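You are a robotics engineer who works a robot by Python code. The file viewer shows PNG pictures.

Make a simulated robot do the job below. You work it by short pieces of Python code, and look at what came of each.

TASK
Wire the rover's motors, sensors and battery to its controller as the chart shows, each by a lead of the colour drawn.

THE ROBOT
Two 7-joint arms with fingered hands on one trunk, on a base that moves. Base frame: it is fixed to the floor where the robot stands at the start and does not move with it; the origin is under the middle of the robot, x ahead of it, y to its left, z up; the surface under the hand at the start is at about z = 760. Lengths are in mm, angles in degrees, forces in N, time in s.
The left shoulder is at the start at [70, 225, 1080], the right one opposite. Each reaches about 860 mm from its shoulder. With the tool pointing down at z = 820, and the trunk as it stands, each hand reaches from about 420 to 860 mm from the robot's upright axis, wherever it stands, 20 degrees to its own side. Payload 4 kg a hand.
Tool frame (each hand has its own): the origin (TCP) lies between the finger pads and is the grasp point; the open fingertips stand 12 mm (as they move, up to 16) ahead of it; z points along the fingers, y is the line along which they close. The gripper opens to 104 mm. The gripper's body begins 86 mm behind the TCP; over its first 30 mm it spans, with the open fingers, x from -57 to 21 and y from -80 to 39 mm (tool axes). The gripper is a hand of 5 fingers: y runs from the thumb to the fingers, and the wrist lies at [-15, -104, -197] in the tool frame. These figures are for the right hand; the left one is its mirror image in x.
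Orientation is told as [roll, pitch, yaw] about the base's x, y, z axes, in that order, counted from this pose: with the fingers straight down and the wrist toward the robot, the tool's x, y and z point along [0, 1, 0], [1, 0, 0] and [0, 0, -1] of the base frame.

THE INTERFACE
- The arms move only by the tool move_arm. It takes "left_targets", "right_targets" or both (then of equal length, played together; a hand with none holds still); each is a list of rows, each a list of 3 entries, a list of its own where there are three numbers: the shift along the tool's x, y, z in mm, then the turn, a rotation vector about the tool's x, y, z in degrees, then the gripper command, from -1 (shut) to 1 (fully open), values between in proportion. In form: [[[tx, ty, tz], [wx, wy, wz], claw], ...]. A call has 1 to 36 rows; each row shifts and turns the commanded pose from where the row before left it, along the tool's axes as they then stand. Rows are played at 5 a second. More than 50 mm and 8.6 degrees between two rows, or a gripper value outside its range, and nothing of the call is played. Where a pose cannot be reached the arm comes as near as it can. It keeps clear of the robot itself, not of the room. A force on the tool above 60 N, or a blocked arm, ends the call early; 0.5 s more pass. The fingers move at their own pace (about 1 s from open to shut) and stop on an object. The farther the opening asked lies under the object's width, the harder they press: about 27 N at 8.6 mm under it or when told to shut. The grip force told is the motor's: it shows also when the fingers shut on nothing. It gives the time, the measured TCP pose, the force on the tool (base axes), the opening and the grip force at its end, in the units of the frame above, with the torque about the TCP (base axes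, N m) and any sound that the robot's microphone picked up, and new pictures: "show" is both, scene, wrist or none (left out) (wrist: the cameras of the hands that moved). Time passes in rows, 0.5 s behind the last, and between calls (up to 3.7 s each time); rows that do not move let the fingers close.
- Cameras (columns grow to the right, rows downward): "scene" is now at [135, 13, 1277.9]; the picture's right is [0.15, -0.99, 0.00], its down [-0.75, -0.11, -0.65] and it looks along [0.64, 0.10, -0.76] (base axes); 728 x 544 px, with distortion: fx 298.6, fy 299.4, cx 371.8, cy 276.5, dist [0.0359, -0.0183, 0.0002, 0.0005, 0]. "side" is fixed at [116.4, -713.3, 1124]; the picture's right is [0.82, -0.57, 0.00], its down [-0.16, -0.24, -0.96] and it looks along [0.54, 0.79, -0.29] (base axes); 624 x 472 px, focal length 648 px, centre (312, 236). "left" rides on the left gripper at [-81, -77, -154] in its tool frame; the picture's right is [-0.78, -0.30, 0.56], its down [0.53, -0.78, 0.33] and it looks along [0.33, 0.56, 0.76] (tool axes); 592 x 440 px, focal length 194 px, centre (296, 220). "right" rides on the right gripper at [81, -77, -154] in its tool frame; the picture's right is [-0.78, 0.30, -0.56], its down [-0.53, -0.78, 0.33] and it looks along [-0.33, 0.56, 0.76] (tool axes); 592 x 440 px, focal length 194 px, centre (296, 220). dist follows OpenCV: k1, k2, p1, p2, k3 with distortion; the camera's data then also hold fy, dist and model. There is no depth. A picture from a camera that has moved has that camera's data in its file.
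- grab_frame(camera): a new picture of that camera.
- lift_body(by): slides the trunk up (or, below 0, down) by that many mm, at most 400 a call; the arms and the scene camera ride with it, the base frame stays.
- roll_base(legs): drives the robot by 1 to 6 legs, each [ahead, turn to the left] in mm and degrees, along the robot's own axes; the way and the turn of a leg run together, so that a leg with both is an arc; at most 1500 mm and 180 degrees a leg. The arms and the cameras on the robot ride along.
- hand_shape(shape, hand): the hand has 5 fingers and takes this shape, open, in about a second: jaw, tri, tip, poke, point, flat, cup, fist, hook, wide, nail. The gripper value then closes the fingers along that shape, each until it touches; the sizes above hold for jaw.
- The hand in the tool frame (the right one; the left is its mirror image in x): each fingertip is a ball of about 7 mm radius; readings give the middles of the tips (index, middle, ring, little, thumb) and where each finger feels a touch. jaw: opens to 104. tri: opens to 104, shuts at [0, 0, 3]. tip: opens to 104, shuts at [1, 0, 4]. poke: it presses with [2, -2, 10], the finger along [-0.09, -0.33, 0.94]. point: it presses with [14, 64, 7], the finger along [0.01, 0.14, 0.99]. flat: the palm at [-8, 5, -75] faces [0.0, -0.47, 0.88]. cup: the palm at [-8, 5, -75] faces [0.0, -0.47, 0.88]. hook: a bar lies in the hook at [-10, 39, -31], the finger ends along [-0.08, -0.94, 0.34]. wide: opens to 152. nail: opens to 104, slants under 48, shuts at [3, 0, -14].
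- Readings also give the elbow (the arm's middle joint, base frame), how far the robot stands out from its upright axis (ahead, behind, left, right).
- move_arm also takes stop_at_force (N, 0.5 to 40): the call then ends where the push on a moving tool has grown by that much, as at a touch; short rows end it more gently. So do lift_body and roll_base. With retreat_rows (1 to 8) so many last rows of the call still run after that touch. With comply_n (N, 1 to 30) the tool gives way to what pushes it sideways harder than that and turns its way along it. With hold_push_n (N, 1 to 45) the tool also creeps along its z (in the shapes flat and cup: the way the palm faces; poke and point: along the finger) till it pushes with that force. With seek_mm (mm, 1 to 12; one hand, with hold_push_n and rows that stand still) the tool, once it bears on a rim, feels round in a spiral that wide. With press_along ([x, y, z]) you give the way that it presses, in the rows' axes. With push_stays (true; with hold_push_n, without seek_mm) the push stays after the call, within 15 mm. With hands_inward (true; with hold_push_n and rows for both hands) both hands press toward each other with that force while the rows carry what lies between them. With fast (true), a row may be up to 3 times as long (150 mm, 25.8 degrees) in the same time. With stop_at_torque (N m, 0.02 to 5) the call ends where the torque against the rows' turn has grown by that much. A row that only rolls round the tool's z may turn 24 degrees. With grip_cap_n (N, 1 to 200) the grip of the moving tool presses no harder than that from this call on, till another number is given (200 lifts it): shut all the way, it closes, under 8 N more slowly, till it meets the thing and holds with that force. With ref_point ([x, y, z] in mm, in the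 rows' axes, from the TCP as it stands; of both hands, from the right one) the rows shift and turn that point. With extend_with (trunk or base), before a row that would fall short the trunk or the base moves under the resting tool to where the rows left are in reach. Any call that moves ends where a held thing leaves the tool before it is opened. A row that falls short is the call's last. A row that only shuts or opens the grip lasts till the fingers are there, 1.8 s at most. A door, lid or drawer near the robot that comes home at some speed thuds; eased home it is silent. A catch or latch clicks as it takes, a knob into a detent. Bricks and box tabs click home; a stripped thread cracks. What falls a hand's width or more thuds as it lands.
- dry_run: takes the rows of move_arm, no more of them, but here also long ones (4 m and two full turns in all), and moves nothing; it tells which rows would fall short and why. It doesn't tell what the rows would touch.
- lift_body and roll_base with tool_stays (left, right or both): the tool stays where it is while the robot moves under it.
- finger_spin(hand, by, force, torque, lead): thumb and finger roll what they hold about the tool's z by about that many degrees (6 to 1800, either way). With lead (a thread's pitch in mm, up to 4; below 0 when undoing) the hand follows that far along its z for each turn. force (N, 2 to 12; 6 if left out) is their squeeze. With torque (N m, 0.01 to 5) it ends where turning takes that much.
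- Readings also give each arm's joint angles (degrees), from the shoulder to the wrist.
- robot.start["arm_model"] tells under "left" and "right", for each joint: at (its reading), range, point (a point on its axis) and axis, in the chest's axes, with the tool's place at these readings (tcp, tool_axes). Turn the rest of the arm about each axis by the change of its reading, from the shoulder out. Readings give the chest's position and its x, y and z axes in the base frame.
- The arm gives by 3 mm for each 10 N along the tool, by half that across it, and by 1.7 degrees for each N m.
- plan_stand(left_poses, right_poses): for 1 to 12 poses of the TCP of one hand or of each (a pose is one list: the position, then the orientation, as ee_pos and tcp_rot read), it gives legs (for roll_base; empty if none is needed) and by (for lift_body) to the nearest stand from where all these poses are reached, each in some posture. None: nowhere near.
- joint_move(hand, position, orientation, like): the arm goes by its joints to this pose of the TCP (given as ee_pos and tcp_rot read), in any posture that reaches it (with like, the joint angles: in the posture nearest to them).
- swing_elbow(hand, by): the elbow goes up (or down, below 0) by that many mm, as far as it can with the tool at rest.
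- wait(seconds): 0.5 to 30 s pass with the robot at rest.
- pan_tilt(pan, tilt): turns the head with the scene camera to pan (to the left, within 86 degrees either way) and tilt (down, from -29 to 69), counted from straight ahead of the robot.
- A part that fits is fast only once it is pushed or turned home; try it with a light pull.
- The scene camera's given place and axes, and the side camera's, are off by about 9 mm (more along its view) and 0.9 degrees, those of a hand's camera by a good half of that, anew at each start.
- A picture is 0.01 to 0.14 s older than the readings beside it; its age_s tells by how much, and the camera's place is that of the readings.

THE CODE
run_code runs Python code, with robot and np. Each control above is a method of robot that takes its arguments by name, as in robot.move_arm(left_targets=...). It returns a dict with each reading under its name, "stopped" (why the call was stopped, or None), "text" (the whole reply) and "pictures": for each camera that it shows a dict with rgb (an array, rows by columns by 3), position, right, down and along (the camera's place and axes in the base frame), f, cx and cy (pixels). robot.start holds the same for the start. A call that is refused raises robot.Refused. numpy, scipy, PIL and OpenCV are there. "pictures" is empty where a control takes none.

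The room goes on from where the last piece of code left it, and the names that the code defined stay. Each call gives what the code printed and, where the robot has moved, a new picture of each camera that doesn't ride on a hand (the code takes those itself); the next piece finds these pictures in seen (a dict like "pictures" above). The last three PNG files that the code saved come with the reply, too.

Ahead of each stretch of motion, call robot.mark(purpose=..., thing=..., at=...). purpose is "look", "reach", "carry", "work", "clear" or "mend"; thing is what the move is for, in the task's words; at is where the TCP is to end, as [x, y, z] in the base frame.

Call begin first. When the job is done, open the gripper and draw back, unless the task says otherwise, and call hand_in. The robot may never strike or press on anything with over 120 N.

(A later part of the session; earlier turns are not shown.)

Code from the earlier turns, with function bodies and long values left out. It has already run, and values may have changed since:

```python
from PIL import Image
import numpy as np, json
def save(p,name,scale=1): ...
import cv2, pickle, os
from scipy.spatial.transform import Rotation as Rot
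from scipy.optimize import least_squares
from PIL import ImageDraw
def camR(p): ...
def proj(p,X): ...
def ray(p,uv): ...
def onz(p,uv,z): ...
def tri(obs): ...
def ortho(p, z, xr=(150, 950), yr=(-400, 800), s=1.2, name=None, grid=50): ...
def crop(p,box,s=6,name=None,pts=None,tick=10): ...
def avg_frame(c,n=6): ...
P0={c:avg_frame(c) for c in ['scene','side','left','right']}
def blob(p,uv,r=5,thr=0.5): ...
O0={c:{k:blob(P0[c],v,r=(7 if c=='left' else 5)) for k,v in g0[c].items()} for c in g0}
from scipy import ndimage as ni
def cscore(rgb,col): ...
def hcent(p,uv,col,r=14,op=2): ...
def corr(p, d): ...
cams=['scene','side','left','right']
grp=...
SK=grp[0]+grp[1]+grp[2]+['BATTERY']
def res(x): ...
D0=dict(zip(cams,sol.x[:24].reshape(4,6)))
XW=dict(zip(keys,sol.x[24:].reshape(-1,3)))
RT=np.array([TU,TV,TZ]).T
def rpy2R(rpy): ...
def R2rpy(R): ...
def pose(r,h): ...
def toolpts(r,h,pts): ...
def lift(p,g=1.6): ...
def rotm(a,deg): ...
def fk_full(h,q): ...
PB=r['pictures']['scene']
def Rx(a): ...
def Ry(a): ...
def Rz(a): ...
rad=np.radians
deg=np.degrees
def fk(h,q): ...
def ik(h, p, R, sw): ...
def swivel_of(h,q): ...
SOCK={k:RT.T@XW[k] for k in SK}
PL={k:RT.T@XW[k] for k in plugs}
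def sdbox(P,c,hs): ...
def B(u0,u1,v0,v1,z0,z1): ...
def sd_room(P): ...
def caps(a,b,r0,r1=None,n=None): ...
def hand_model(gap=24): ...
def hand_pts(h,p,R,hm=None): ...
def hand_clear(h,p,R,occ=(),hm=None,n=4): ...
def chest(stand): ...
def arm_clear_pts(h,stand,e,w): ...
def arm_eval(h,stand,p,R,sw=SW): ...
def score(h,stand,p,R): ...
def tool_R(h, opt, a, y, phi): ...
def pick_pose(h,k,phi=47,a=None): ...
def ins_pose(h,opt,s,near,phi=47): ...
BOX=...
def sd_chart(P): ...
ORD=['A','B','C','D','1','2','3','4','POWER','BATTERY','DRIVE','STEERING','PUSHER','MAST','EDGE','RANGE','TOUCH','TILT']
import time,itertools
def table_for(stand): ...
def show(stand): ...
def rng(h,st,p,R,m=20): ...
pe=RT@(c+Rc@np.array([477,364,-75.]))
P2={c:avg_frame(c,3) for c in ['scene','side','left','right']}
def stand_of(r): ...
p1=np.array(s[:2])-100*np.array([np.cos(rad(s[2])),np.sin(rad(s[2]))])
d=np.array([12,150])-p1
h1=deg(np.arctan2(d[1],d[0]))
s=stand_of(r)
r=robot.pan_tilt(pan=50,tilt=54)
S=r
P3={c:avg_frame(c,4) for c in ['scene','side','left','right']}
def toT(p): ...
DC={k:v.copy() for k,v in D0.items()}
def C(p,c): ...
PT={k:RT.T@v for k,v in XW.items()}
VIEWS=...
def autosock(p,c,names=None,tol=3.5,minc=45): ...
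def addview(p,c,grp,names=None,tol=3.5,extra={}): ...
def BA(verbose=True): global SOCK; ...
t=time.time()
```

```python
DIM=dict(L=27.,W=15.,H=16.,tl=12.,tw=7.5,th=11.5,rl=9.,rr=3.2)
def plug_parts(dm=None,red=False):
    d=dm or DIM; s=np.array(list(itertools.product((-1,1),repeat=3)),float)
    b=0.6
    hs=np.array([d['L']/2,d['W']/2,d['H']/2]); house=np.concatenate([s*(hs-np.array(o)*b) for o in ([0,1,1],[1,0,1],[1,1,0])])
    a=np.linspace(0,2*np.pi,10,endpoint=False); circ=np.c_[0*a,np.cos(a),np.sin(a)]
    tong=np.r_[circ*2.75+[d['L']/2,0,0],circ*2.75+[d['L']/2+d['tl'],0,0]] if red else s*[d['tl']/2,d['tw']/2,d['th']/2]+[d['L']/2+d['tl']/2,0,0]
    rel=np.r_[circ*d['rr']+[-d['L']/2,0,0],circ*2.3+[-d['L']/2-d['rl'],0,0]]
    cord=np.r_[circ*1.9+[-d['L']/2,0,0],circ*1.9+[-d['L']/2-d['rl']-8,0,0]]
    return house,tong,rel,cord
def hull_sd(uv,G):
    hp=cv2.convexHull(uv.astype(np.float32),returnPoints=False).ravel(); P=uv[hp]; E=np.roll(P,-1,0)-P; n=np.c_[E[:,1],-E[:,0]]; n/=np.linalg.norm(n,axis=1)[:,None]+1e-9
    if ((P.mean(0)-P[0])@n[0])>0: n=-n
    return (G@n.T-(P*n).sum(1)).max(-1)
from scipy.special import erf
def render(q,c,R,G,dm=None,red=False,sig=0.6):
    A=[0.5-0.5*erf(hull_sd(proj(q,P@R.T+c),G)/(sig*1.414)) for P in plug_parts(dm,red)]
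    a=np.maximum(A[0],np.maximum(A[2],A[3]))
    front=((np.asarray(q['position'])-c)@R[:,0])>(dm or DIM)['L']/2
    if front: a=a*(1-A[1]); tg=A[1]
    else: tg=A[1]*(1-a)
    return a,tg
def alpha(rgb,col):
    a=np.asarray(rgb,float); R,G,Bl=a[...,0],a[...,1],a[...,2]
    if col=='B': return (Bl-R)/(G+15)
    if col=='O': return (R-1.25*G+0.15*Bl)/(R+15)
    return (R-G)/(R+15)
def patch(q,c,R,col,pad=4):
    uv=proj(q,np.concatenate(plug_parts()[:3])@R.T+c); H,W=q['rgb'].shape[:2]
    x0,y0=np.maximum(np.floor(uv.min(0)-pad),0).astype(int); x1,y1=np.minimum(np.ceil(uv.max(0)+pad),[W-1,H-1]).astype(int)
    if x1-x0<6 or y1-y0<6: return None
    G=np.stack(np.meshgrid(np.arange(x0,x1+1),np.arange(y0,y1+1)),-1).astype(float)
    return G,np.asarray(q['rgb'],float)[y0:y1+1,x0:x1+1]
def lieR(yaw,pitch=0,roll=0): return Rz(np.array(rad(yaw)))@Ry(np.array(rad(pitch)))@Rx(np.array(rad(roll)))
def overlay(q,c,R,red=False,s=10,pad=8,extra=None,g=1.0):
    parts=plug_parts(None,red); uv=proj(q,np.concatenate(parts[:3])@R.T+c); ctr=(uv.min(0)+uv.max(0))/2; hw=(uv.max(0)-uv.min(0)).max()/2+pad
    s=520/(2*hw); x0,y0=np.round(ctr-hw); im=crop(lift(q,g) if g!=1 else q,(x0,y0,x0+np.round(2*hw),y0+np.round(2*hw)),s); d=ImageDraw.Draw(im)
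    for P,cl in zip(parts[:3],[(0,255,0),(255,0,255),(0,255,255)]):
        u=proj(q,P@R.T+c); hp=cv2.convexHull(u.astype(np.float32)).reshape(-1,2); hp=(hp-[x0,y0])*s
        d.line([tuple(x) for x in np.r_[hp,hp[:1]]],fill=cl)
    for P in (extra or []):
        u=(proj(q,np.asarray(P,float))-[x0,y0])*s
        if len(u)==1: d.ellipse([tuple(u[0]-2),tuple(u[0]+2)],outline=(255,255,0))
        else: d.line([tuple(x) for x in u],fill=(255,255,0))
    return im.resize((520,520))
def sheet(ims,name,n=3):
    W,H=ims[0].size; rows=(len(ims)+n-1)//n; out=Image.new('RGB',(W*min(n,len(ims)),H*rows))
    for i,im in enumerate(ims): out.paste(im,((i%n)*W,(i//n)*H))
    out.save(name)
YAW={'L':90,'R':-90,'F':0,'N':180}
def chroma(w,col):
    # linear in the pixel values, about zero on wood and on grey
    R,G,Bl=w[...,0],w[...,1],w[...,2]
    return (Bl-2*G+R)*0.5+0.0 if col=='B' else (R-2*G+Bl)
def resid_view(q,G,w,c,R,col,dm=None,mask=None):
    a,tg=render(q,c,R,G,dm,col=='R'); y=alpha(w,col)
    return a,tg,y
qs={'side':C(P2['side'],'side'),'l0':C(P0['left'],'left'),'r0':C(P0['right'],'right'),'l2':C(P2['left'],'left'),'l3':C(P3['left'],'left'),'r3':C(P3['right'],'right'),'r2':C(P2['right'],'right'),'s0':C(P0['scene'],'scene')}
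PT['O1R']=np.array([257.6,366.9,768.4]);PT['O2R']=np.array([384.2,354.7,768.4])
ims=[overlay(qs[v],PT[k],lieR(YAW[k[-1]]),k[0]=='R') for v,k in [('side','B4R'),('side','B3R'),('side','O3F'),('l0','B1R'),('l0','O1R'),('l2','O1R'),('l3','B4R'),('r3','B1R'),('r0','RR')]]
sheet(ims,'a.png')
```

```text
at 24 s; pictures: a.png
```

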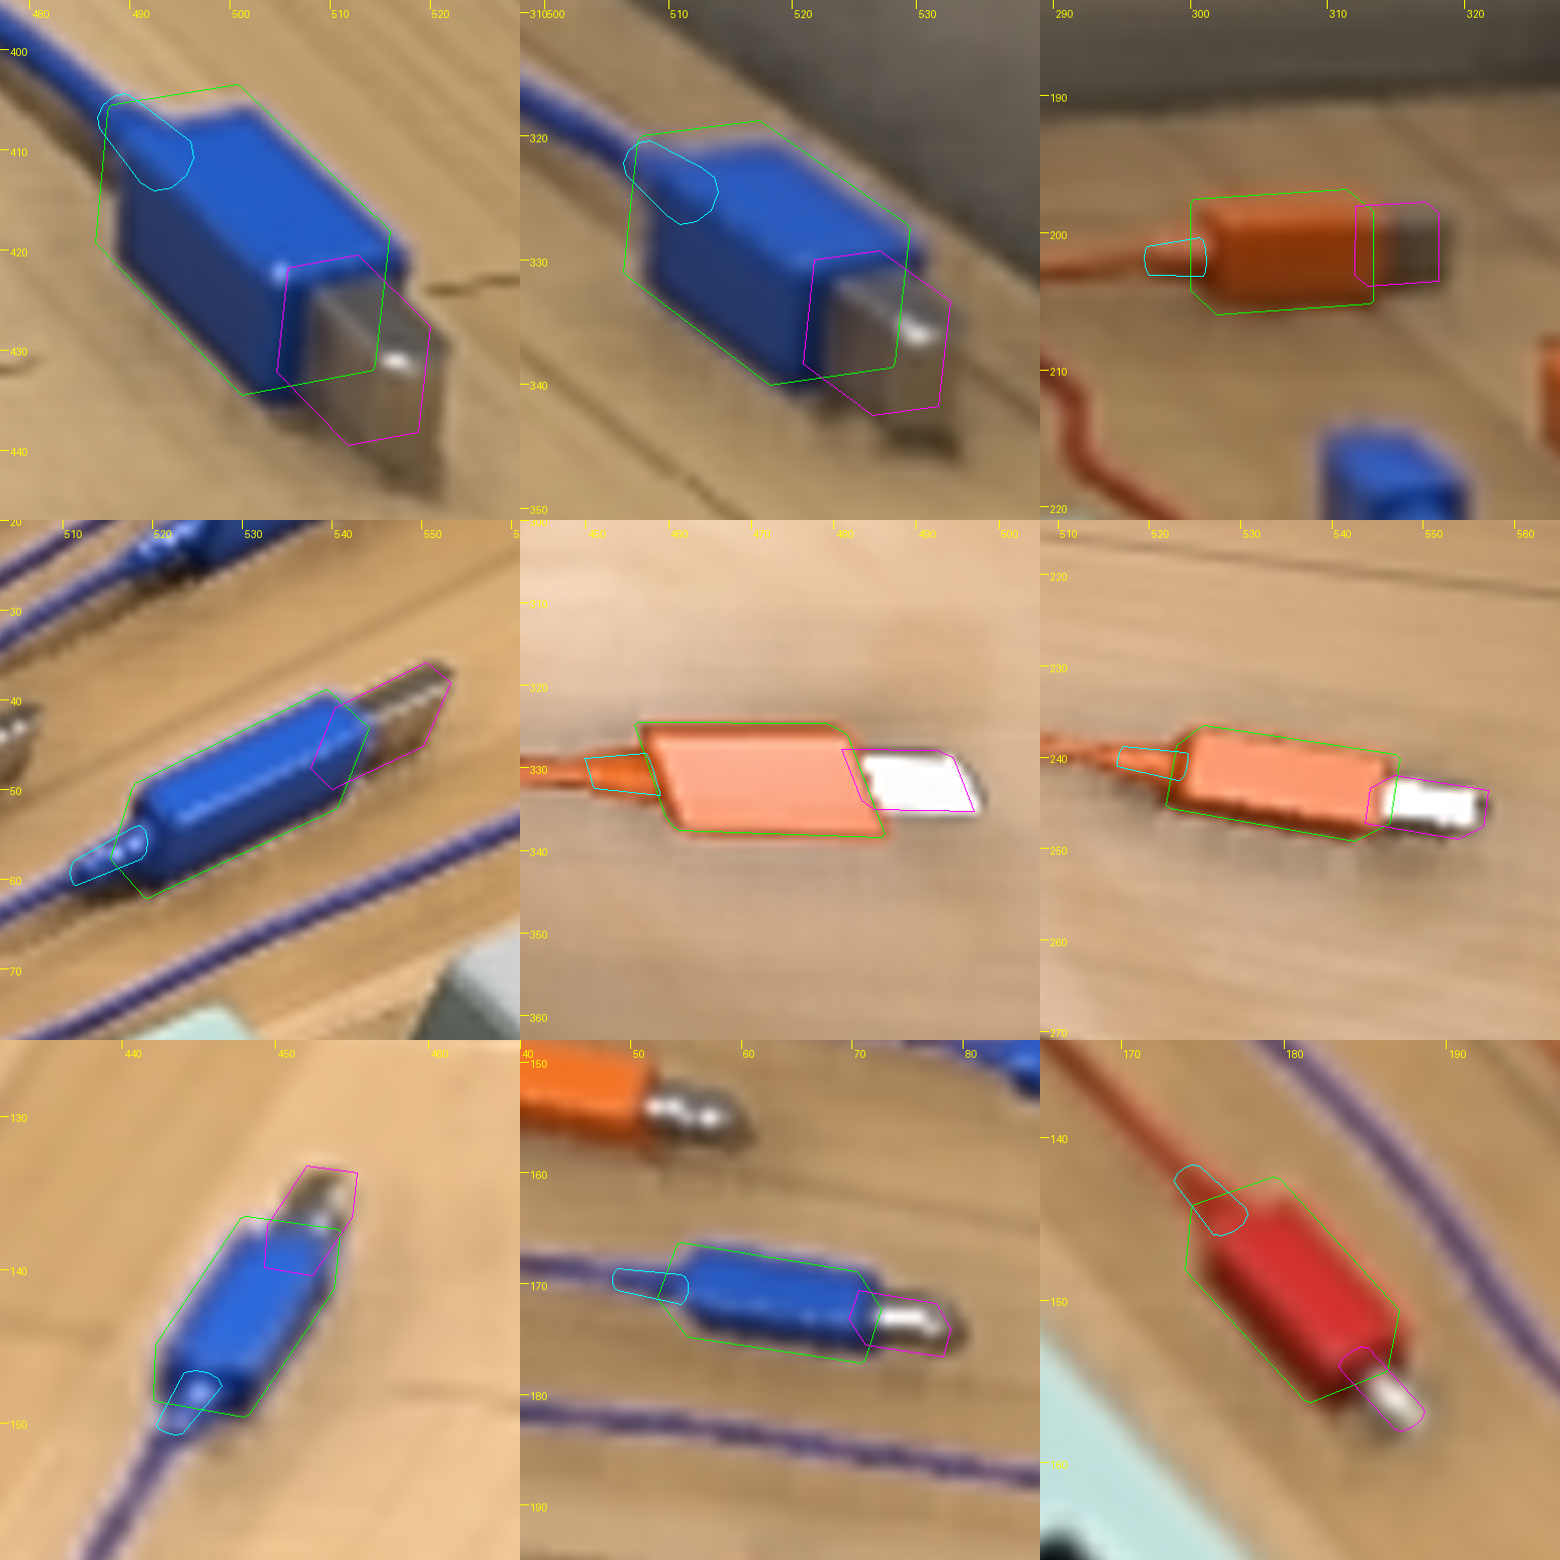

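```python
def faces_render(q,c,R,G,dm=None,red=False,sig=0.7):
    d=dm or DIM; hs=np.array([d['L'],d['W'],d['H']])/2; cam=(np.asarray(q['position'])-c)@R
    A=[0.5-0.5*erf(hull_sd(proj(q,P@R.T+c),G)/(sig*1.414)) for P in plug_parts(d,red)]
    F=[]
    for ax in range(3):
        sg=np.sign(cam[ax])
        if abs(cam[ax])<=hs[ax]+1: F.append(np.zeros(G.shape[:2])); continue
        o=[i for i in range(3) if i!=ax]; P=np.zeros((4,3)); P[:,ax]=sg; P[:,o]=[[1,1],[1,-1],[-1,-1],[-1,1]]
        F.append(0.5-0.5*erf(hull_sd(proj(q,(P*hs)@R.T+c),G)/(sig*1.414))+1e-9)
    F=np.array(F); F=F/(F.sum(0)+1e-12)*A[0]
    rel=np.maximum(A[2],A[3]); tg=A[1]
    if cam[0]>hs[0]: F=F*(1-tg)
    else: tg=tg*(1-A[0])
    if cam[0]<-hs[0]: F=F*(1-rel)
    else: rel=rel*(1-A[0])
    return np.concatenate([F,rel[None],tg[None]])
WC=np.array([[.3,.5,.2],[1.3,-1.3,0],[0,-1.3,1.3]])*np.array([[0.6],[1],[1]])
def view_res(q,G,w,c,R,red,dm=None,wt=None):
    A=faces_render(q,c,R,G,dm,red); bg=np.clip(1-A.sum(0),0,1); g=G-G.mean((0,1))
    M=np.concatenate([A,[bg,bg*g[...,0]/10,bg*g[...,1]/10]]).reshape(8,-1).T
    Y=w.reshape(-1,3)@WC.T; wt=np.ones(len(M)) if wt is None else wt.ravel()
    Mw=M*wt[:,None]; co=np.linalg.solve(Mw.T@Mw+1e-2*np.eye(8),Mw.T@(Y*wt[:,None]))
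    return ((M@co-Y)*wt[:,None]).ravel()
def base_w(q,G,c,R,red):
    A=faces_render(q,c,R,G,None,red,sig=0.7); near=ni.binary_dilation(A.sum(0)>0.5,iterations=3)
    return near*(1-0.6*A[4])
vis={'B4R':['side','s0','l3','r3','r2'],'B3R':['side','s0','r0','l3','r3'],'B1R':['side','s0','l0','r0','l3','r3'],'B2R':['s0','r0','l3','r3'],'O4R':['side','s0','l0','r0','l3','r3'],'B4L':['side','r0','l3','r2'],
'B1L':['side','s0','l0','r0','l2','l3','r2'],'B2L':['side','s0','l0','r0','l2','r2'],'B3L':['side','s0','l0','r0','l2','r2'],'O4L':['side','s0','l0','r0','l2','l3','r2'],'O3F':['side','s0','l0','r0','l2','l3','r2'],
'RR':['side','r0','l2','l3','r2'],'RL':['side','s0','l0','l2','l3','r2'],'O1R':['s0','l0','l2','r2','sb'],'O2R':['l0','r0','l2','r2','l3','sb'],'O1L':['side','s0','l0','l2','r2','sb'],'O2L':['s0','l2','r2','sb','s2'],'O3N':['s0','l2','r2','sb','s2']}
qs['sb']=C(PB,'scene'); qs['s2']=C(P2['scene'],'scene')
PT['O2L']=PL['O2L']+[0,2,-1];PT['O3N']=PL['O3N']+[0,1,-1]
PP={k:np.r_[PT[k]+1.0*lieR(YAW[k[-1]])[:,0],YAW[k[-1]]] for k in vis}
def fit_lying(k,views,x0,dimfree=False,zfix=None):
    red=k[0]=='R'; x=np.array(x0,float)
    for it in range(2):
        data=[]
        for q in views:
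            pa=patch(q,x[:3],lieR(x[3]),k[0])
            if pa is not None: data.append((q,)+pa+(base_w(q,pa[0],x[:3],lieR(x[3]),red),))
        def f(y):
            dm=dict(DIM)
            if dimfree: dm.update(L=y[4],W=y[5],H=y[6],tl=y[7])
            sh=y[-2*len(data):].reshape(-1,2)
            r=[view_res(q,G+s,w,y[:3],lieR(y[3]),red,dm,wt)/10 for (q,G,w,wt),s in zip(data,sh)]
            return np.concatenate(r+[sh.ravel()*np.repeat(np.sqrt([len(x) for x in r]),2)*0.5,[0 if zfix is None else (y[2]-zfix)*50]])
        y0=np.r_[x,[DIM['L'],DIM['W'],DIM['H'],DIM['tl']] if dimfree else [],np.zeros(2*len(data))]
        o=y0.copy(); s=least_squares(lambda dy:f(o+dy-10),np.full(len(o),10.),diff_step=2e-3,max_nfev=12); y=o+s.x-10; x=y[:4]
    return y
t=time.time()
for k in ['B4R','B1R','O4R','B1L','O1R','RR']:
    y=fit_lying(k,[qs[v] for v in vis[k]],PP[k],True); print(k,y[:8],np.abs(y[8:]).max())
print(time.time()-t)
```

```text
B4R [ 668.98 -166.08  766.96  -88.39   27.82   15.4    13.73   10.9 ] 0.45243812503313485
B1R [696.21 143.75 767.61 -88.86  27.51  15.4   13.53  11.46] 0.42681138025410625
O4R [739.04 185.34 767.92 -90.89  27.82  16.68  12.87  11.32] 0.3273164078032167
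B1L [692.05 559.23 767.98  88.98  28.16  15.28  13.19  10.72] 0.2222704413308385
O1R [257.26 366.74 767.75 -90.35  27.45  15.53  12.24  12.12] 0.28580349437094377
RR [666.33 356.89 768.49 -88.81  27.49  15.27  10.69  13.1 ] 0.3245431800538725
77.80168747901917
at 24 s; pictures: none, as the robot has not moved
```

```python
DIM.update(L=27.8,W=15.6,H=13.6,tl=11.5,tw=7.5,th=11.5)
t=time.time()
for k in vis:
    y=fit_lying(k,[qs[v] for v in vis[k]],np.r_[PP[k][:2],767.7,PP[k][3]],zfix=767.7); PP[k]=y[:4]; print(k,y[:4],np.abs(y[4:]).max().round(2))
print(time.time()-t)
ims=[overlay(qs[v],PP[k][:3],lieR(PP[k][3]),k[0]=='R') for v,k in [('side','B4R'),('l2','O2L'),('r2','O2L'),('s2','O2L'),('l0','O2R'),('l2','O2R'),('l3','O2R'),('side','RR'),('l2','RR')]]
sheet(ims,'a.png')
```

```text
B4R [ 668.52 -166.51  767.6   -88.38] 0.55
B3R [798.13   4.25 767.65 -88.92] 0.36
B1R [696.14 143.8  767.67 -88.98] 0.44
B2R [771.93 108.19 767.7  -89.35] 0.41
O4R [739.09 185.31 767.69 -90.79] 0.33
B4L [661.17 248.62 767.71  90.03] 0.17
B1L [692.12 559.3  767.7   89.09] 0.23
B2L [773.05 523.76 767.7   88.16] 0.21
B3L [798.56 420.72 767.68  88.16] 0.25
O4L [739.33 600.83 767.7   90.14] 0.17
O3F [718.01 707.93 767.7   -1.77] 0.17
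RR [666.31 357.02 767.67 -88.83] 0.38
RL [665.74 771.55 767.71  88.99] 0.22
O1R [257.24 366.71 767.69 -90.37] 0.31
O2R [384.7  352.45 767.76 -90.49] 0.54
O1L [257.5  782.4  767.7   90.15] 0.19
O2L [390.08 767.99 767.7   90.33] 0.12
O3N [303.36 708.91 767.69 180.84] 0.23
146.39823627471924
at 24 s; pictures: a.png
```

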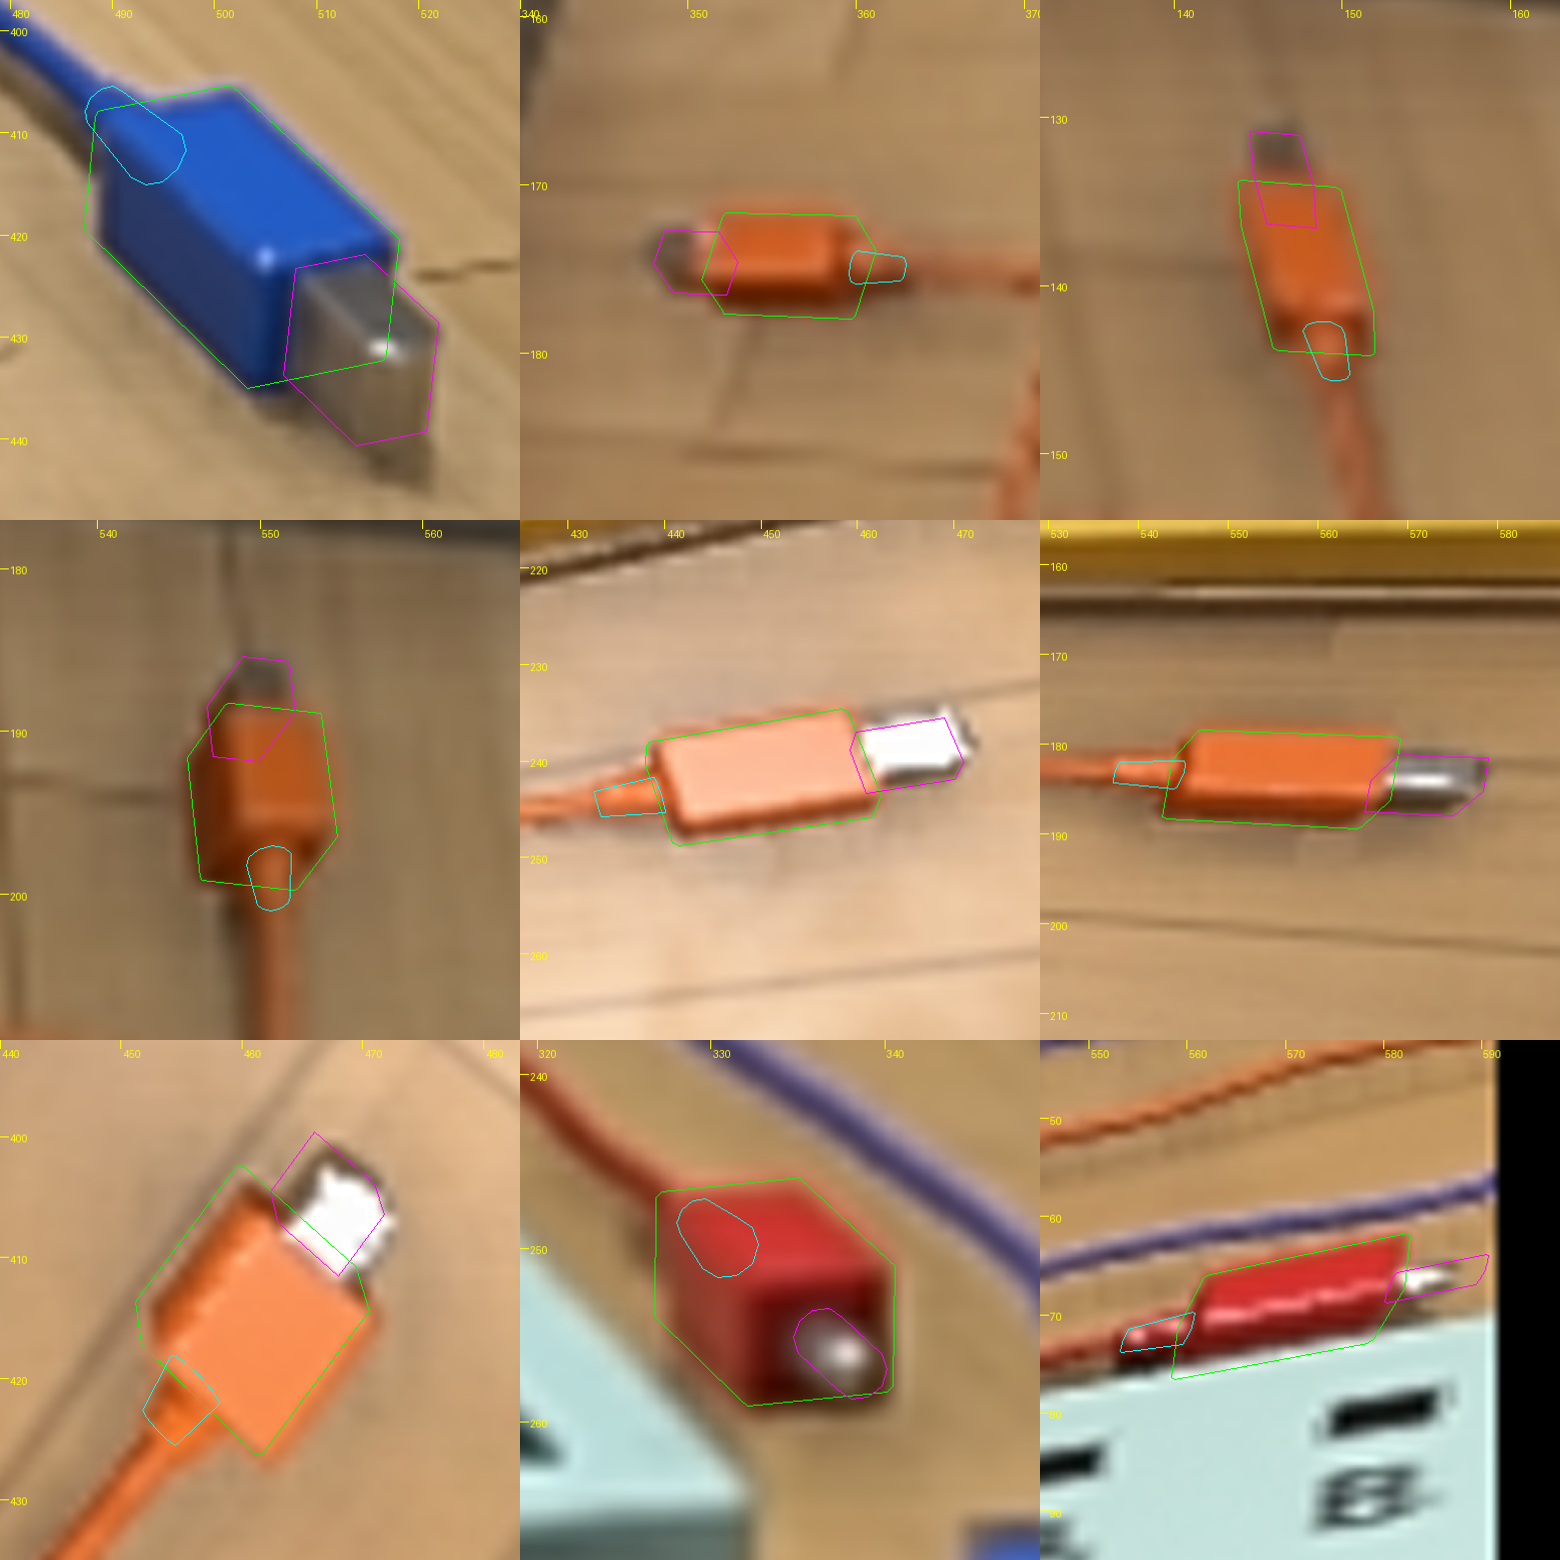

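```python
from scipy.spatial.transform import Slerp
from scipy.interpolate import PchipInterpolator
ZT=760.7; BOX['table']=B(195,900,-2000,900,700,ZT)
H='left'; LOG=[]; GRIP=1.0
def cur(h='left'):
    p,R=pose(S,h); return p@RT,RT.T@R
def g_of(gap): return float(np.clip(gap/52-1,-1,1))
def rv(R): return Rot.from_matrix(R).as_rotvec()
def ex(w): return Rot.from_rotvec(w).as_matrix()
def mkpath(wps,v=42,w=7.8,start=None,ease=True,smooth=0.12):
    # wps: list of (p,R); returns poses, one per row, with rounded corners and a soft start and end
    W=[start or cur()]+list(wps); P=np.array([x[0] for x in W],float); Rs=Rot.from_matrix([x[1] for x in W])
    seg=[max(np.linalg.norm(P[i+1]-P[i])/v,deg((Rs[i].inv()*Rs[i+1]).magnitude())/w,1e-3) for i in range(len(W)-1)]
    T=np.r_[0,np.cumsum(seg)]; fp=PchipInterpolator(T,P); fr=Slerp(T,Rs)
    for extra in range(40):
        n=int(np.ceil(T[-1]+(1.0 if ease and T[-1]>1.5 else 0)))+extra
        st=np.ones(n)
        if ease and n>=3: st[0]=0.55; st[-1]=0.45
        tt=np.minimum(np.cumsum(st)/st.sum()*T[-1],T[-1])
        out=[(fp(x),fr(x).as_matrix()) for x in tt]; prev=[W[0]]+out[:-1]
        if all(np.linalg.norm(a[0]-b[0])<min(49.5,v*1.35) and deg(np.linalg.norm(rv(a[1].T@b[1])))<8.5 for a,b in zip(prev,out)): return out
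def rows_of(poses,g,start=None):
    p,R=start or cur(); rows=[]
    gs=np.broadcast_to(g,len(poses))
    for (p2,R2),gi in zip(poses,gs):
        rows.append([[round(float(x),3) for x in R.T@(p2-p)],[round(float(x),4) for x in deg(rv(R.T@R2))],float(gi)]); p,R=p2,R2
    return rows
OCC=[]
def check(poses,sw=None,verbose=False,gap=24):
    st=stand_of(S); q=np.array(S['left_joint angles']); hm=hand_model(gap)
    sw0=swivel_of('left',q); sws=np.linspace(sw0,sw0 if sw is None else rad(sw),len(poses)+1)[1:]
    worst=(1e9,); aw=(1e9,); 
    for i,((p,R),s) in enumerate(zip(poses,sws)):
        c=hand_clear('left',p,R,OCC,hm,1)[0]
        if c[0]<worst[0]: worst=c+(i,)
        o=arm_eval('left',st,p,R,np.array([s]))
        if o is None: print('  row',i,'out of reach'); continue
        Q,jm,d,b=o; j=np.abs((Q[0]-q+180)%360-180).sum(1).argmin(); q=Q[0,j]
        if d[0]<aw[0]: aw=(round(d[0]),i)
        if verbose: print(i,p.round(),'sw',round(deg(s)),q.round(),'jm',round(jm[0,j]),'room',round(d[0]),'body',round(b[0]),c)
    print('rows',len(poses),'hand',worst,'arm',aw,'end q',q.round())
def status():
    p,R=cur(); q=S['left_joint angles']; st=stand_of(S); _,_,sh,e,w=fk('left',q); d,b=arm_clear_pts('left',st,e[None],w)
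    print('t',S['t'],'stop:',S['stopped'],'| p',p,'F',np.array(S['left_ft_force'])@RT,'Tq',np.array(S['left_torque'])@RT,'gap',S['left_finger_gap'],'gf',S['left_finger_force'],'\n  q',q,'sw',round(deg(swivel_of('left',q))),'arm clear',round(d[0]),'chest z',st[3],'tips',S['left_fingertips'][0],S['left_fingertips'][4])
    known=set(robot.start)|{'stops so far'}
    for k in S:
        if k not in known: print('  ',k,':',S[k])
def go(poses,g=None,start=None,quiet=False,**kw):
    global S,GRIP
    g=GRIP if g is None else g; rows=rows_of(poses,g,start)
    for i in range(0,len(rows),36):
        S=robot.move_arm(left_targets=rows[i:i+36],**kw); LOG.append(S)
        if S['stopped']: break
    GRIP=rows[-1][2]
    if not quiet:
        status(); p,R=cur(); print('  err',p-poses[-1][0],deg(rv(R@poses[-1][1].T)))
def dry(poses,g=None):
    rows=rows_of(poses,GRIP if g is None else g); print(robot.dry_run(left_targets=rows[:36])['text'].split('\n')[0])
def mark(purpose,thing,p): robot.mark(purpose=purpose,thing=thing,at=[round(float(x),1) for x in RT@p])
TIP=np.array([0,0,3.3])
def grasp_pose(x,opt,phi=47,back=2.0,up=1.5,pitch=0):
    # x: housing centre and yaw of a lying plug
    a=lieR(x[3])[:,0]; n=lieR(x[3])[:,1]
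    for y in (n,-n):
        R=tool_R('left',opt,a,y,phi)
        if R[2,2]<0: break
    if pitch: R=ex(a*np.sign(np.cross(a,R[:,1])[2])*rad(pitch))@R
    return x[:3]-a*back+[0,0,up]-R@TIP,R
pg,Rg=grasp_pose(PP['O2R'],2); print(pg,Rg,hand_clear('left',pg,Rg))
pa=pg+[-8,10,45]
p0,R0_=cur(); print(p0)
mid=(np.array([470,400,1000.]),ex(rv(Rg@R0_.T)*0.6)@R0_)
path=mkpath([mid,(pa,Rg)]); check(path,60,True); dry(path,g_of(28))
```

```text
[384.73 356.7  771.67] [[ 0.01  1.   -0.01]
 [ 0.73 -0.01 -0.68]
 [-0.68  0.   -0.73]] [(7.3, 'curled', 'table'), (9.5, 'curled', 'bat'), (10.7, 'fingers', 'table'), (12.8, 'curled', 'board')]
[ 603.35  246.24 1165.2 ]
0 [ 592.  267. 1154.] sw 36 [  34.   62.    4.  122.   67. -105.   29.] jm 10 room 151 body 140 (186.3, 'palm', 'back')
1 [ 571.  303. 1133.] sw 38 [  8.  66.  27. 126.  72. -97.  30.] jm 18 room 165 body 145 (207.0, 'tips', 'chart')
2 [ 550.  335. 1110.] sw 40 [-19.  63.  50. 129.  76. -89.  28.] jm 15 room 175 body 144 (188.5, 'tips', 'chart')
3 [ 530.  361. 1086.] sw 42 [-36.  57.  63. 131.  79. -82.  25.] jm 13 room 165 body 137 (166.0, 'cam', 'chart')
4 [ 511.  381. 1060.] sw 44 [-45.  49.  68. 132.  82. -76.  21.] jm 12 room 163 body 126 (166.5, 'tips', 'chart')
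5 [ 491.  394. 1032.] sw 46 [-50.  42.  69. 132.  83. -71.  17.] jm 12 room 170 body 114 (160.2, 'tips', 'chart')
6 [ 473.  400. 1004.] sw 48 [-54.  35.  66. 133.  84. -66.  13.] jm 11 room 183 body 101 (154.8, 'tips', 'chart')
7 [454. 400. 974.] sw 50 [-56.  29.  62. 132.  85. -61.  10.] jm 10 room 197 body 88 (151.9, 'tips', 'chart')
8 [436. 399. 942.] sw 52 [-58.  24.  57. 131.  86. -56.   5.] jm 8 room 213 body 76 (125.2, 'tips', 'ctl')
9 [418. 395. 908.] sw 54 [-59.  19.  52. 128.  87. -51.  -1.] jm 7 room 221 body 65 (99.3, 'tips', 'ctl')
10 [401. 387. 872.] sw 56 [-60.  16.  46. 125.  90. -45.  -7.] jm 6 room 204 body 57 (70.1, 'tips', 'bat')
11 [384. 374. 834.] sw 58 [-61.  15.  39. 121.  93. -40. -14.] jm 5 room 160 body 52 (41.3, 'tips', 'bat')
12 [377. 367. 817.] sw 60 [-61.  15.  35. 118.  96. -36. -18.] jm 5 room 140 body 53 (35.3, 'tips', 'bat')
rows 13 hand (35.3, 'tips', 'bat', 12) arm (140, 12) end q [-61.  15.  35. 118.  96. -36. -18.]
every row is in reach
at 24 s; pictures: scene, side
```

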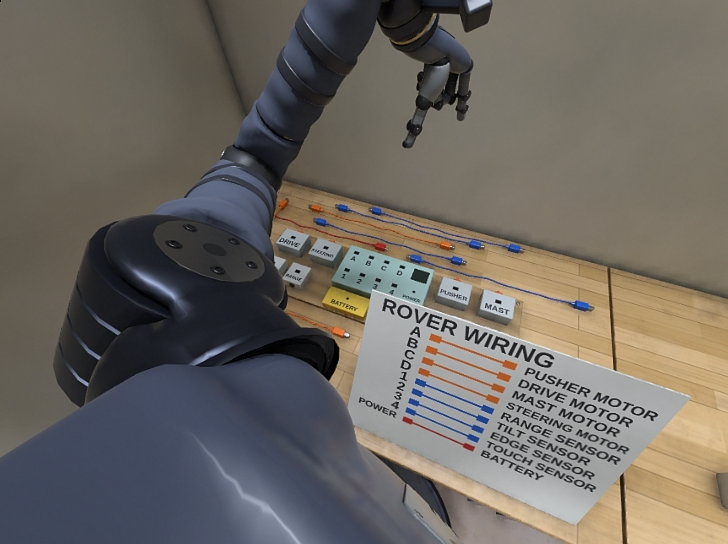

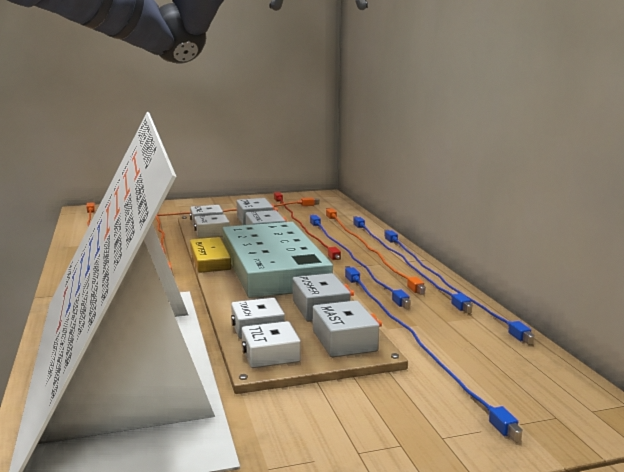

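```python
mark('reach','orange lead for the steering motor: its right plug',pg)
go(path,g_of(28))
def look(n=3,cs=('left','side','scene')):
    global Q,RAW
    RAW={c:avg_frame(c,n) for c in cs}; Q={c:C(RAW[c],c) for c in cs}; return Q
look()
def tips():
    p,R=cur(); return np.array(S['left_fingertips'])@R.T+p
save(Q['left'],'l.png',2)
sheet([overlay(Q['left'],PP['O2R'][:3],lieR(PP['O2R'][3]),pad=35,extra=[[t] for t in tips()],g=1.3)],'a.png')
```

```text
t 27.3 stop: None | p [377.52 366.01 815.6 ] F [-0.22  0.03  0.1 ] Tq [ 0.02 -0.03  0.02] gap 28.7 gf 0.0 
  q [-42.2, -5.3, 51.9, 118.5, 80.8, -65.2, -18.4] sw 27 arm clear 141 chest z 1240.1 tips [-0.1, 21.3, 4.1] [0.0, -21.5, 3.2]
   left joints allow a turn about the tool's z of : [180.0, -90.0]
  err [ 0.78 -0.69 -1.07] [ 0.4  -0.   -0.12]
at 27 s; pictures: scene, side, l.png, a.png
```

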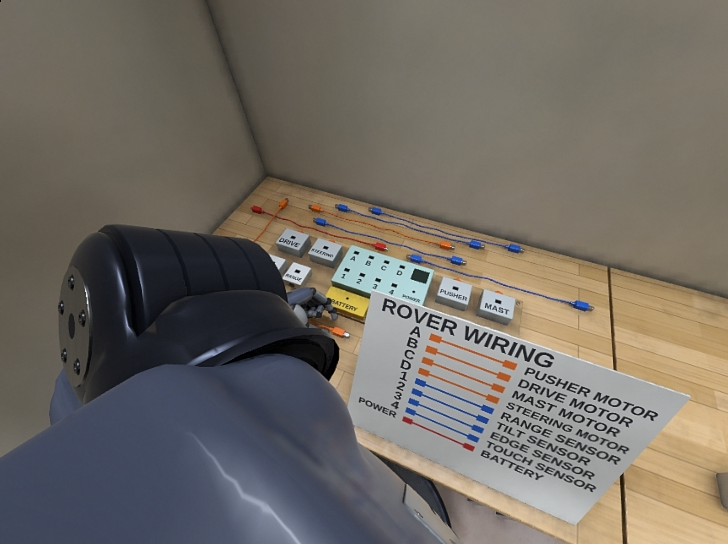

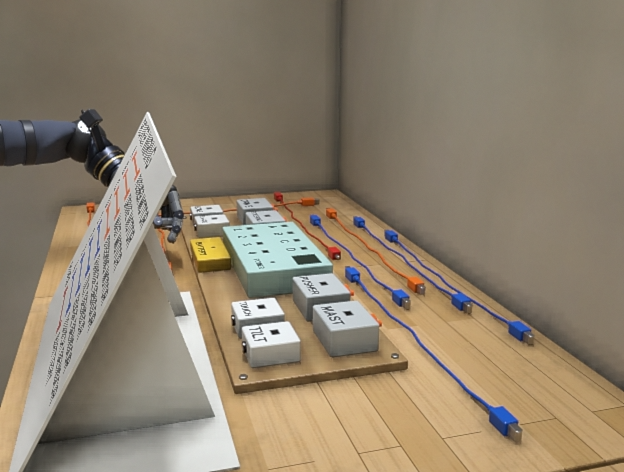

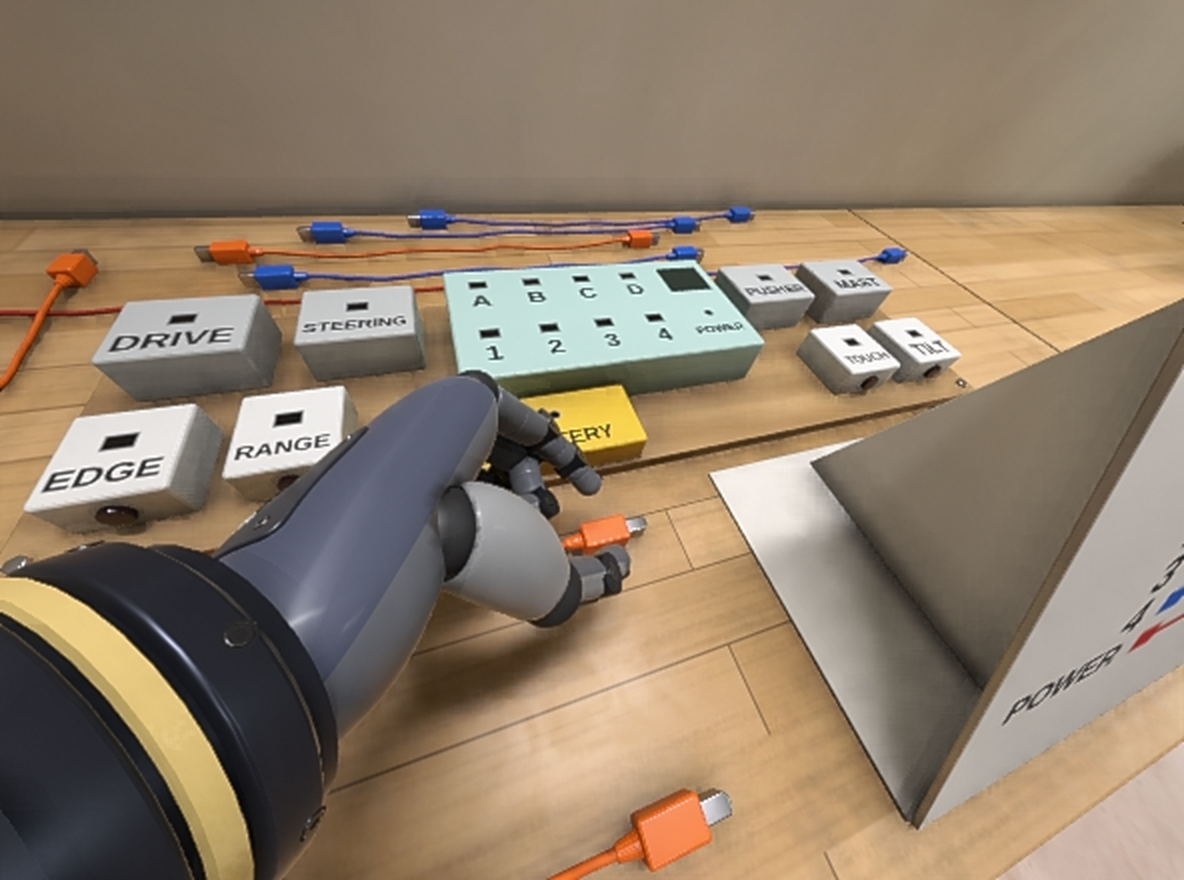

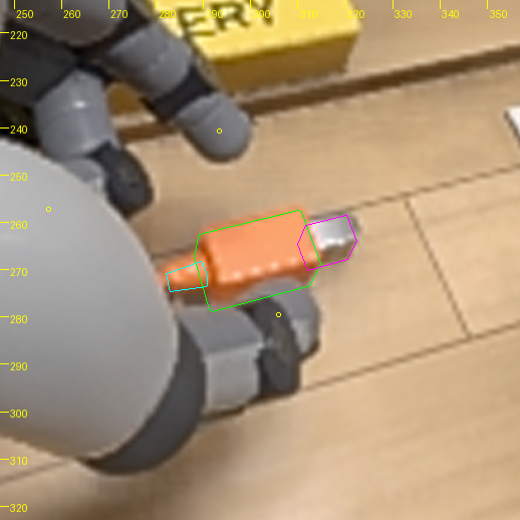

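```python
addview(RAW['left'],'left',2,[k for k in SK if k!='BATTERY']); BA()
Q['left']=C(RAW['left'],'left')
pg,Rg=grasp_pose(PP['O2R'],2)
p0,_=cur()
path=mkpath([(pg+[0,0,10],Rg)],v=20); go(path)
go(mkpath([(pg,Rg)],v=4,ease=False),stop_at_force=3)
look(); 
sheet([overlay(Q[c],PP['O2R'][:3],lieR(PP['O2R'][3]),pad=25,extra=[[t] for t in tips()],g=1.3) for c in ('left','side','scene')],'a.png')
print(tips())
```

```text
left {'A': (0.6, -0.6), 'B': (0.5, -0.5), 'C': (0.4, -0.4), 'D': (0.4, -0.3), '1': (0.7, -0.7), '2': (0.5, -0.6), '3': (0.5, -0.6), '4': (0.3, -0.4), 'POWER': (0.2, -0.4), 'DRIVE': (1.6, -1.1), 'STEERING': (1.0, -0.9), 'PUSHER': (0.3, -0.2), 'MAST': (-0.0, -0.1), 'EDGE': (1.7, -1.5), 'RANGE': (1.1, -1.2), 'TOUCH': (-0.0, -0.2), 'TILT': (-0.1, -0.1)}
cost 38.04770850239736 577
{'scene': array([-3.94,  2.87, 19.71, -0.53, -0.38,  0.07]), 'side': array([ 0.64, -1.33, -0.4 , -0.43,  0.26, -0.17]), 'left': array([-1.23, -2.7 , -0.61, -0.12,  0.02, -0.29]), 'right': array([ 6.72,  4.33, -5.44,  0.05, -0.16,  0.45])}
[[ 0.17 -0.67  0.02]
 [-0.03  0.41 -0.  ]
 [ 0.    0.    0.  ]]
[[-0.04  0.08 -0.   -0.01 -0.02  0.05]
 [ 0.   -0.   -0.   -0.    0.   -0.  ]
 [-0.01 -0.02  0.06 -0.03 -0.01 -0.03]
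 [ 0.08 -0.02 -0.07  0.    0.01  0.03]
 [ 0.1   0.07 -0.02 -0.03  0.06  0.04]
 [-0.02  0.    0.07  0.01  0.    0.  ]
 [ 0.02 -0.06  0.03  0.02  0.   -0.02]
 [ 0.01 -0.02 -0.01  0.    0.   -0.01]
 [-0.13 -0.18  0.09  0.16 -0.12  0.02]
 [-0.03  0.04 -0.01 -0.01 -0.02 -0.02]
 [-0.    0.01 -0.01 -0.01  0.   -0.  ]
 [ 0.02  0.09 -0.14 -0.    0.02 -0.03]]
A [588.46 393.11 812.98]
B [588.43 351.16 812.98]
C [588.27 309.17 813.05]
D [588.23 267.23 813.  ]
1 [528.44 393.09 813.03]
2 [528.41 351.16 813.04]
3 [528.28 309.16 813.09]
4 [528.36 267.29 813.02]
POWER [528.27 218.41 812.96]
BATTERY [462.59 363.13 794.99]
DRIVE [577.67 577.96 808.95]
STEERING [577.52 477.99 808.97]
PUSHER [577.13 128.39 808.93]
MAST [577.12  28.66 808.84]
EDGE [485.81 588.09 801.05]
RANGE [485.73 513.12 800.95]
TOUCH [485.19  93.42 800.91]
TILT [485.22  18.51 800.91]
t 28.2 stop: None | p [382.87 356.3  781.7 ] F [ 0.06  0.13 -0.2 ] Tq [0.01 0.01 0.03] gap 28.7 gf 0.0 
  q [-44.0, -0.9, 43.9, 112.8, 82.9, -56.2, -20.8] sw 31 arm clear 106 chest z 1240.4 tips [-0.1, 21.3, 4.1] [0.0, -21.5, 3.2]
   left joints allow a turn about the tool's z of : [170.0, -100.0]
  err [-1.86 -0.39  0.03] [-0.3   0.3  -0.22]
t 29.2 stop: None | p [386.48 357.19 772.  ] F [ 0.51 -0.25  0.4 ] Tq [-0.01  0.03  0.02] gap 28.8 gf 0.1 
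  q [-45.3, 1.1, 41.1, 110.8, 85.1, -51.8, -22.4] sw 34 arm clear 95 chest z 1240.5 tips [-0.1, 21.3, 4.1] [0.0, -21.5, 3.2]
   left_touch : [None, None, None, None, [6.5, -24.0, 12.1]]
   left joints allow a turn about the tool's z of : [170.0, -160.0]
  err [1.74 0.49 0.33] [-0.   -0.2   0.48]
[[407.78 354.32 769.14]
 [382.49 395.42 799.78]
 [379.21 412.94 794.65]
 [378.02 427.04 791.89]
 [364.98 355.02 769.58]]
at 29 s; pictures: scene, side, a.png
```

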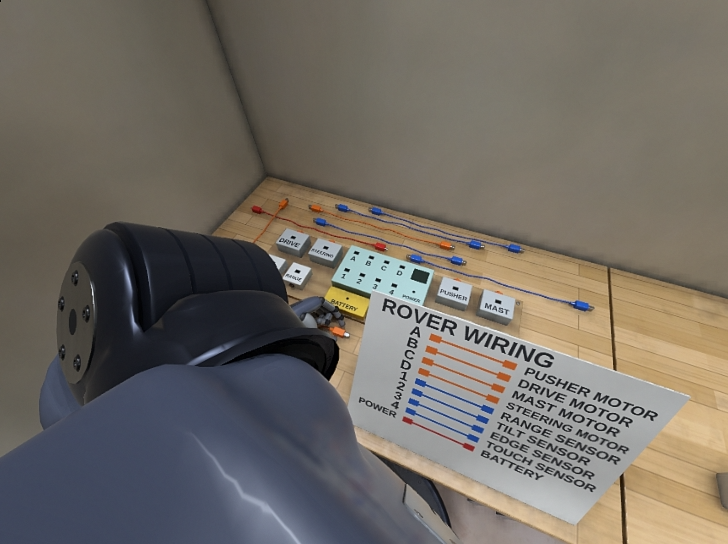

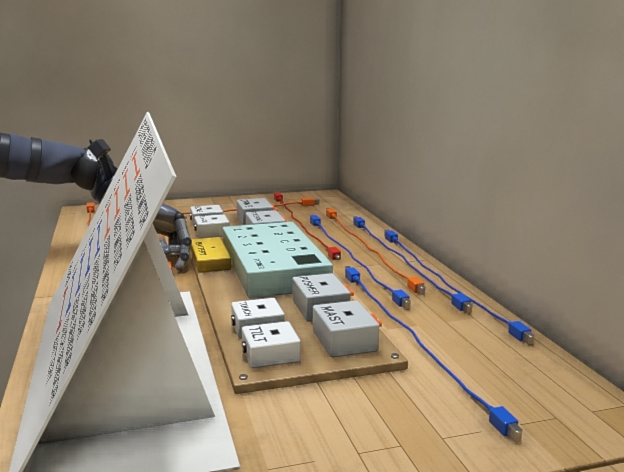

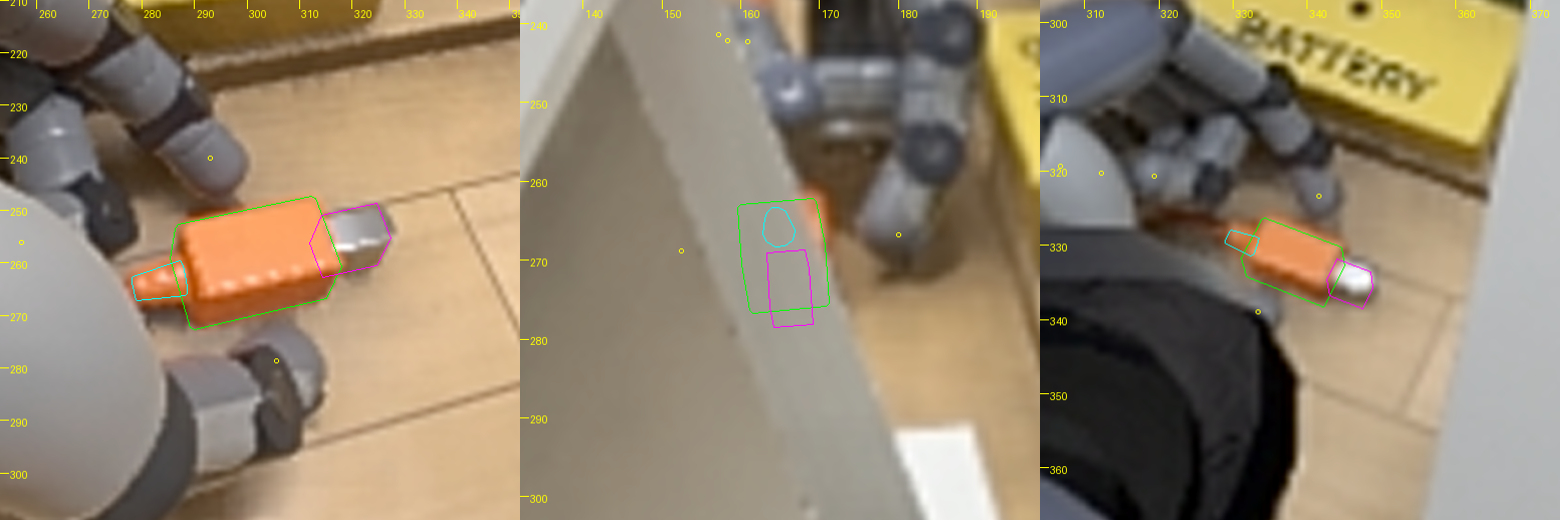

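```python
p,R=cur()
mark('reach','orange lead for the steering motor: its right plug',pg)
go([(p+[-1.2,0,0.2],R)]+[(p+[-1.2,0,0.2],R)]*3,-1,grip_cap_n=14)
look()
sheet([overlay(Q[c],PP['O2R'][:3],lieR(PP['O2R'][3]),pad=25,extra=[[t] for t in tips()],g=1.3) for c in ('left','side','scene')],'a.png')
print(tips()); print(S['text'])
```

```text
t 30.5 stop: None | p [385.62 357.54 773.2 ] F [-0.35  0.09  0.3 ] Tq [ 0.03 -0.02  0.01] gap 12.8 gf 13.5 
  q [-45.4, 1.0, 41.2, 111.0, 85.0, -51.8, -22.3] sw 34 arm clear 96 chest z 1240.5 tips [-2.1, 11.6, 4.6] [-0.4, -13.3, 1.6]
   left_mean force : [0.05, -0.05, 0.03]
   left_touch : [[-2.3, 7.4, 4.2], None, None, None, [-1.9, -8.0, 2.5]]
   right_mean force : [0.29, -0.08, 0.09]
   left joints allow a turn about the tool's z of : [170.0, -160.0]
  err [0.35 0.35 1.  ] [0. 0. 0.]
[[397.23 352.87 771.31]
 [381.42 397.89 803.11]
 [378.74 415.36 799.25]
 [376.75 427.85 796.21]
 [372.32 356.16 772.26]]
t: 30.5
left_ee_pos: [479.1, 216.8, 773.2]
left_tcp_rot: [-43.0, -0.2, -18.5]
left_ft_force: [-0.3, 0.2, 0.3]
left_mean force: [0.05, -0.05, 0.03]
left_torque: [0.02, -0.03, 0.01]
left_finger_gap: 12.8
left_finger_force: 13.5
left_shape: tip
left_fingertips: [[-2.1, 11.6, 4.6], [9.1, -4.1, -49.4], [24.5, -6.8, -58.5], [35.7, -8.8, -64.8], [-0.4, -13.3, 1.6]]
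left_touch: [[-2.3, 7.4, 4.2], -, -, -, [-1.9, -8.0, 2.5]]
left_joint angles: [-45.4, 1.0, 41.2, 111.0, 85.0, -51.8, -22.3]
left_elbow: [131.2, 420.0, 995.5]
right_ee_pos: [318.2, -298.6, 1247.8]
right_tcp_rot: [0.0, 0.0, -46.7]
right_ft_force: [-0.2, 0.8, -0.3]
right_mean force: [0.29, -0.08, 0.09]
right_torque: [0.0, 0.01, -0.01]
right_finger_gap: 103.9
right_finger_force: 0.0
right_shape: tip
right_fingertips: [[0.2, 58.5, 1.5], [-8.2, -3.4, -46.9], [-24.5, -6.9, -55.6], [-36.3, -9.1, -60.9], [-0.1, -59.3, 2.5]]
right_joint angles: [92.8, 30.4, -53.2, 111.3, 67.0, -115.2, 66.1]
right_elbow: [30.7, -382.9, 1267.7]
left joints allow a turn about the tool's z of: [170.0, -160.0]
trunk travel left (down, up): [-735.0, 205.0]
robot x, y, heading: [59.7, 142.3, -46.7]
stands out: [564.0, 270.0, 491.0, 454.0]
chest position: [59.1, 140.1, 1240.5]
chest axes: [[0.6858, -0.7278, -0.0001], [0.7278, 0.6858, -0.0001], [0.0001, 0.0, 1.0]]
head pan, tilt: [49.9, 54.1]
stops so far: 1
at 31 s; pictures: scene, side, a.png
```

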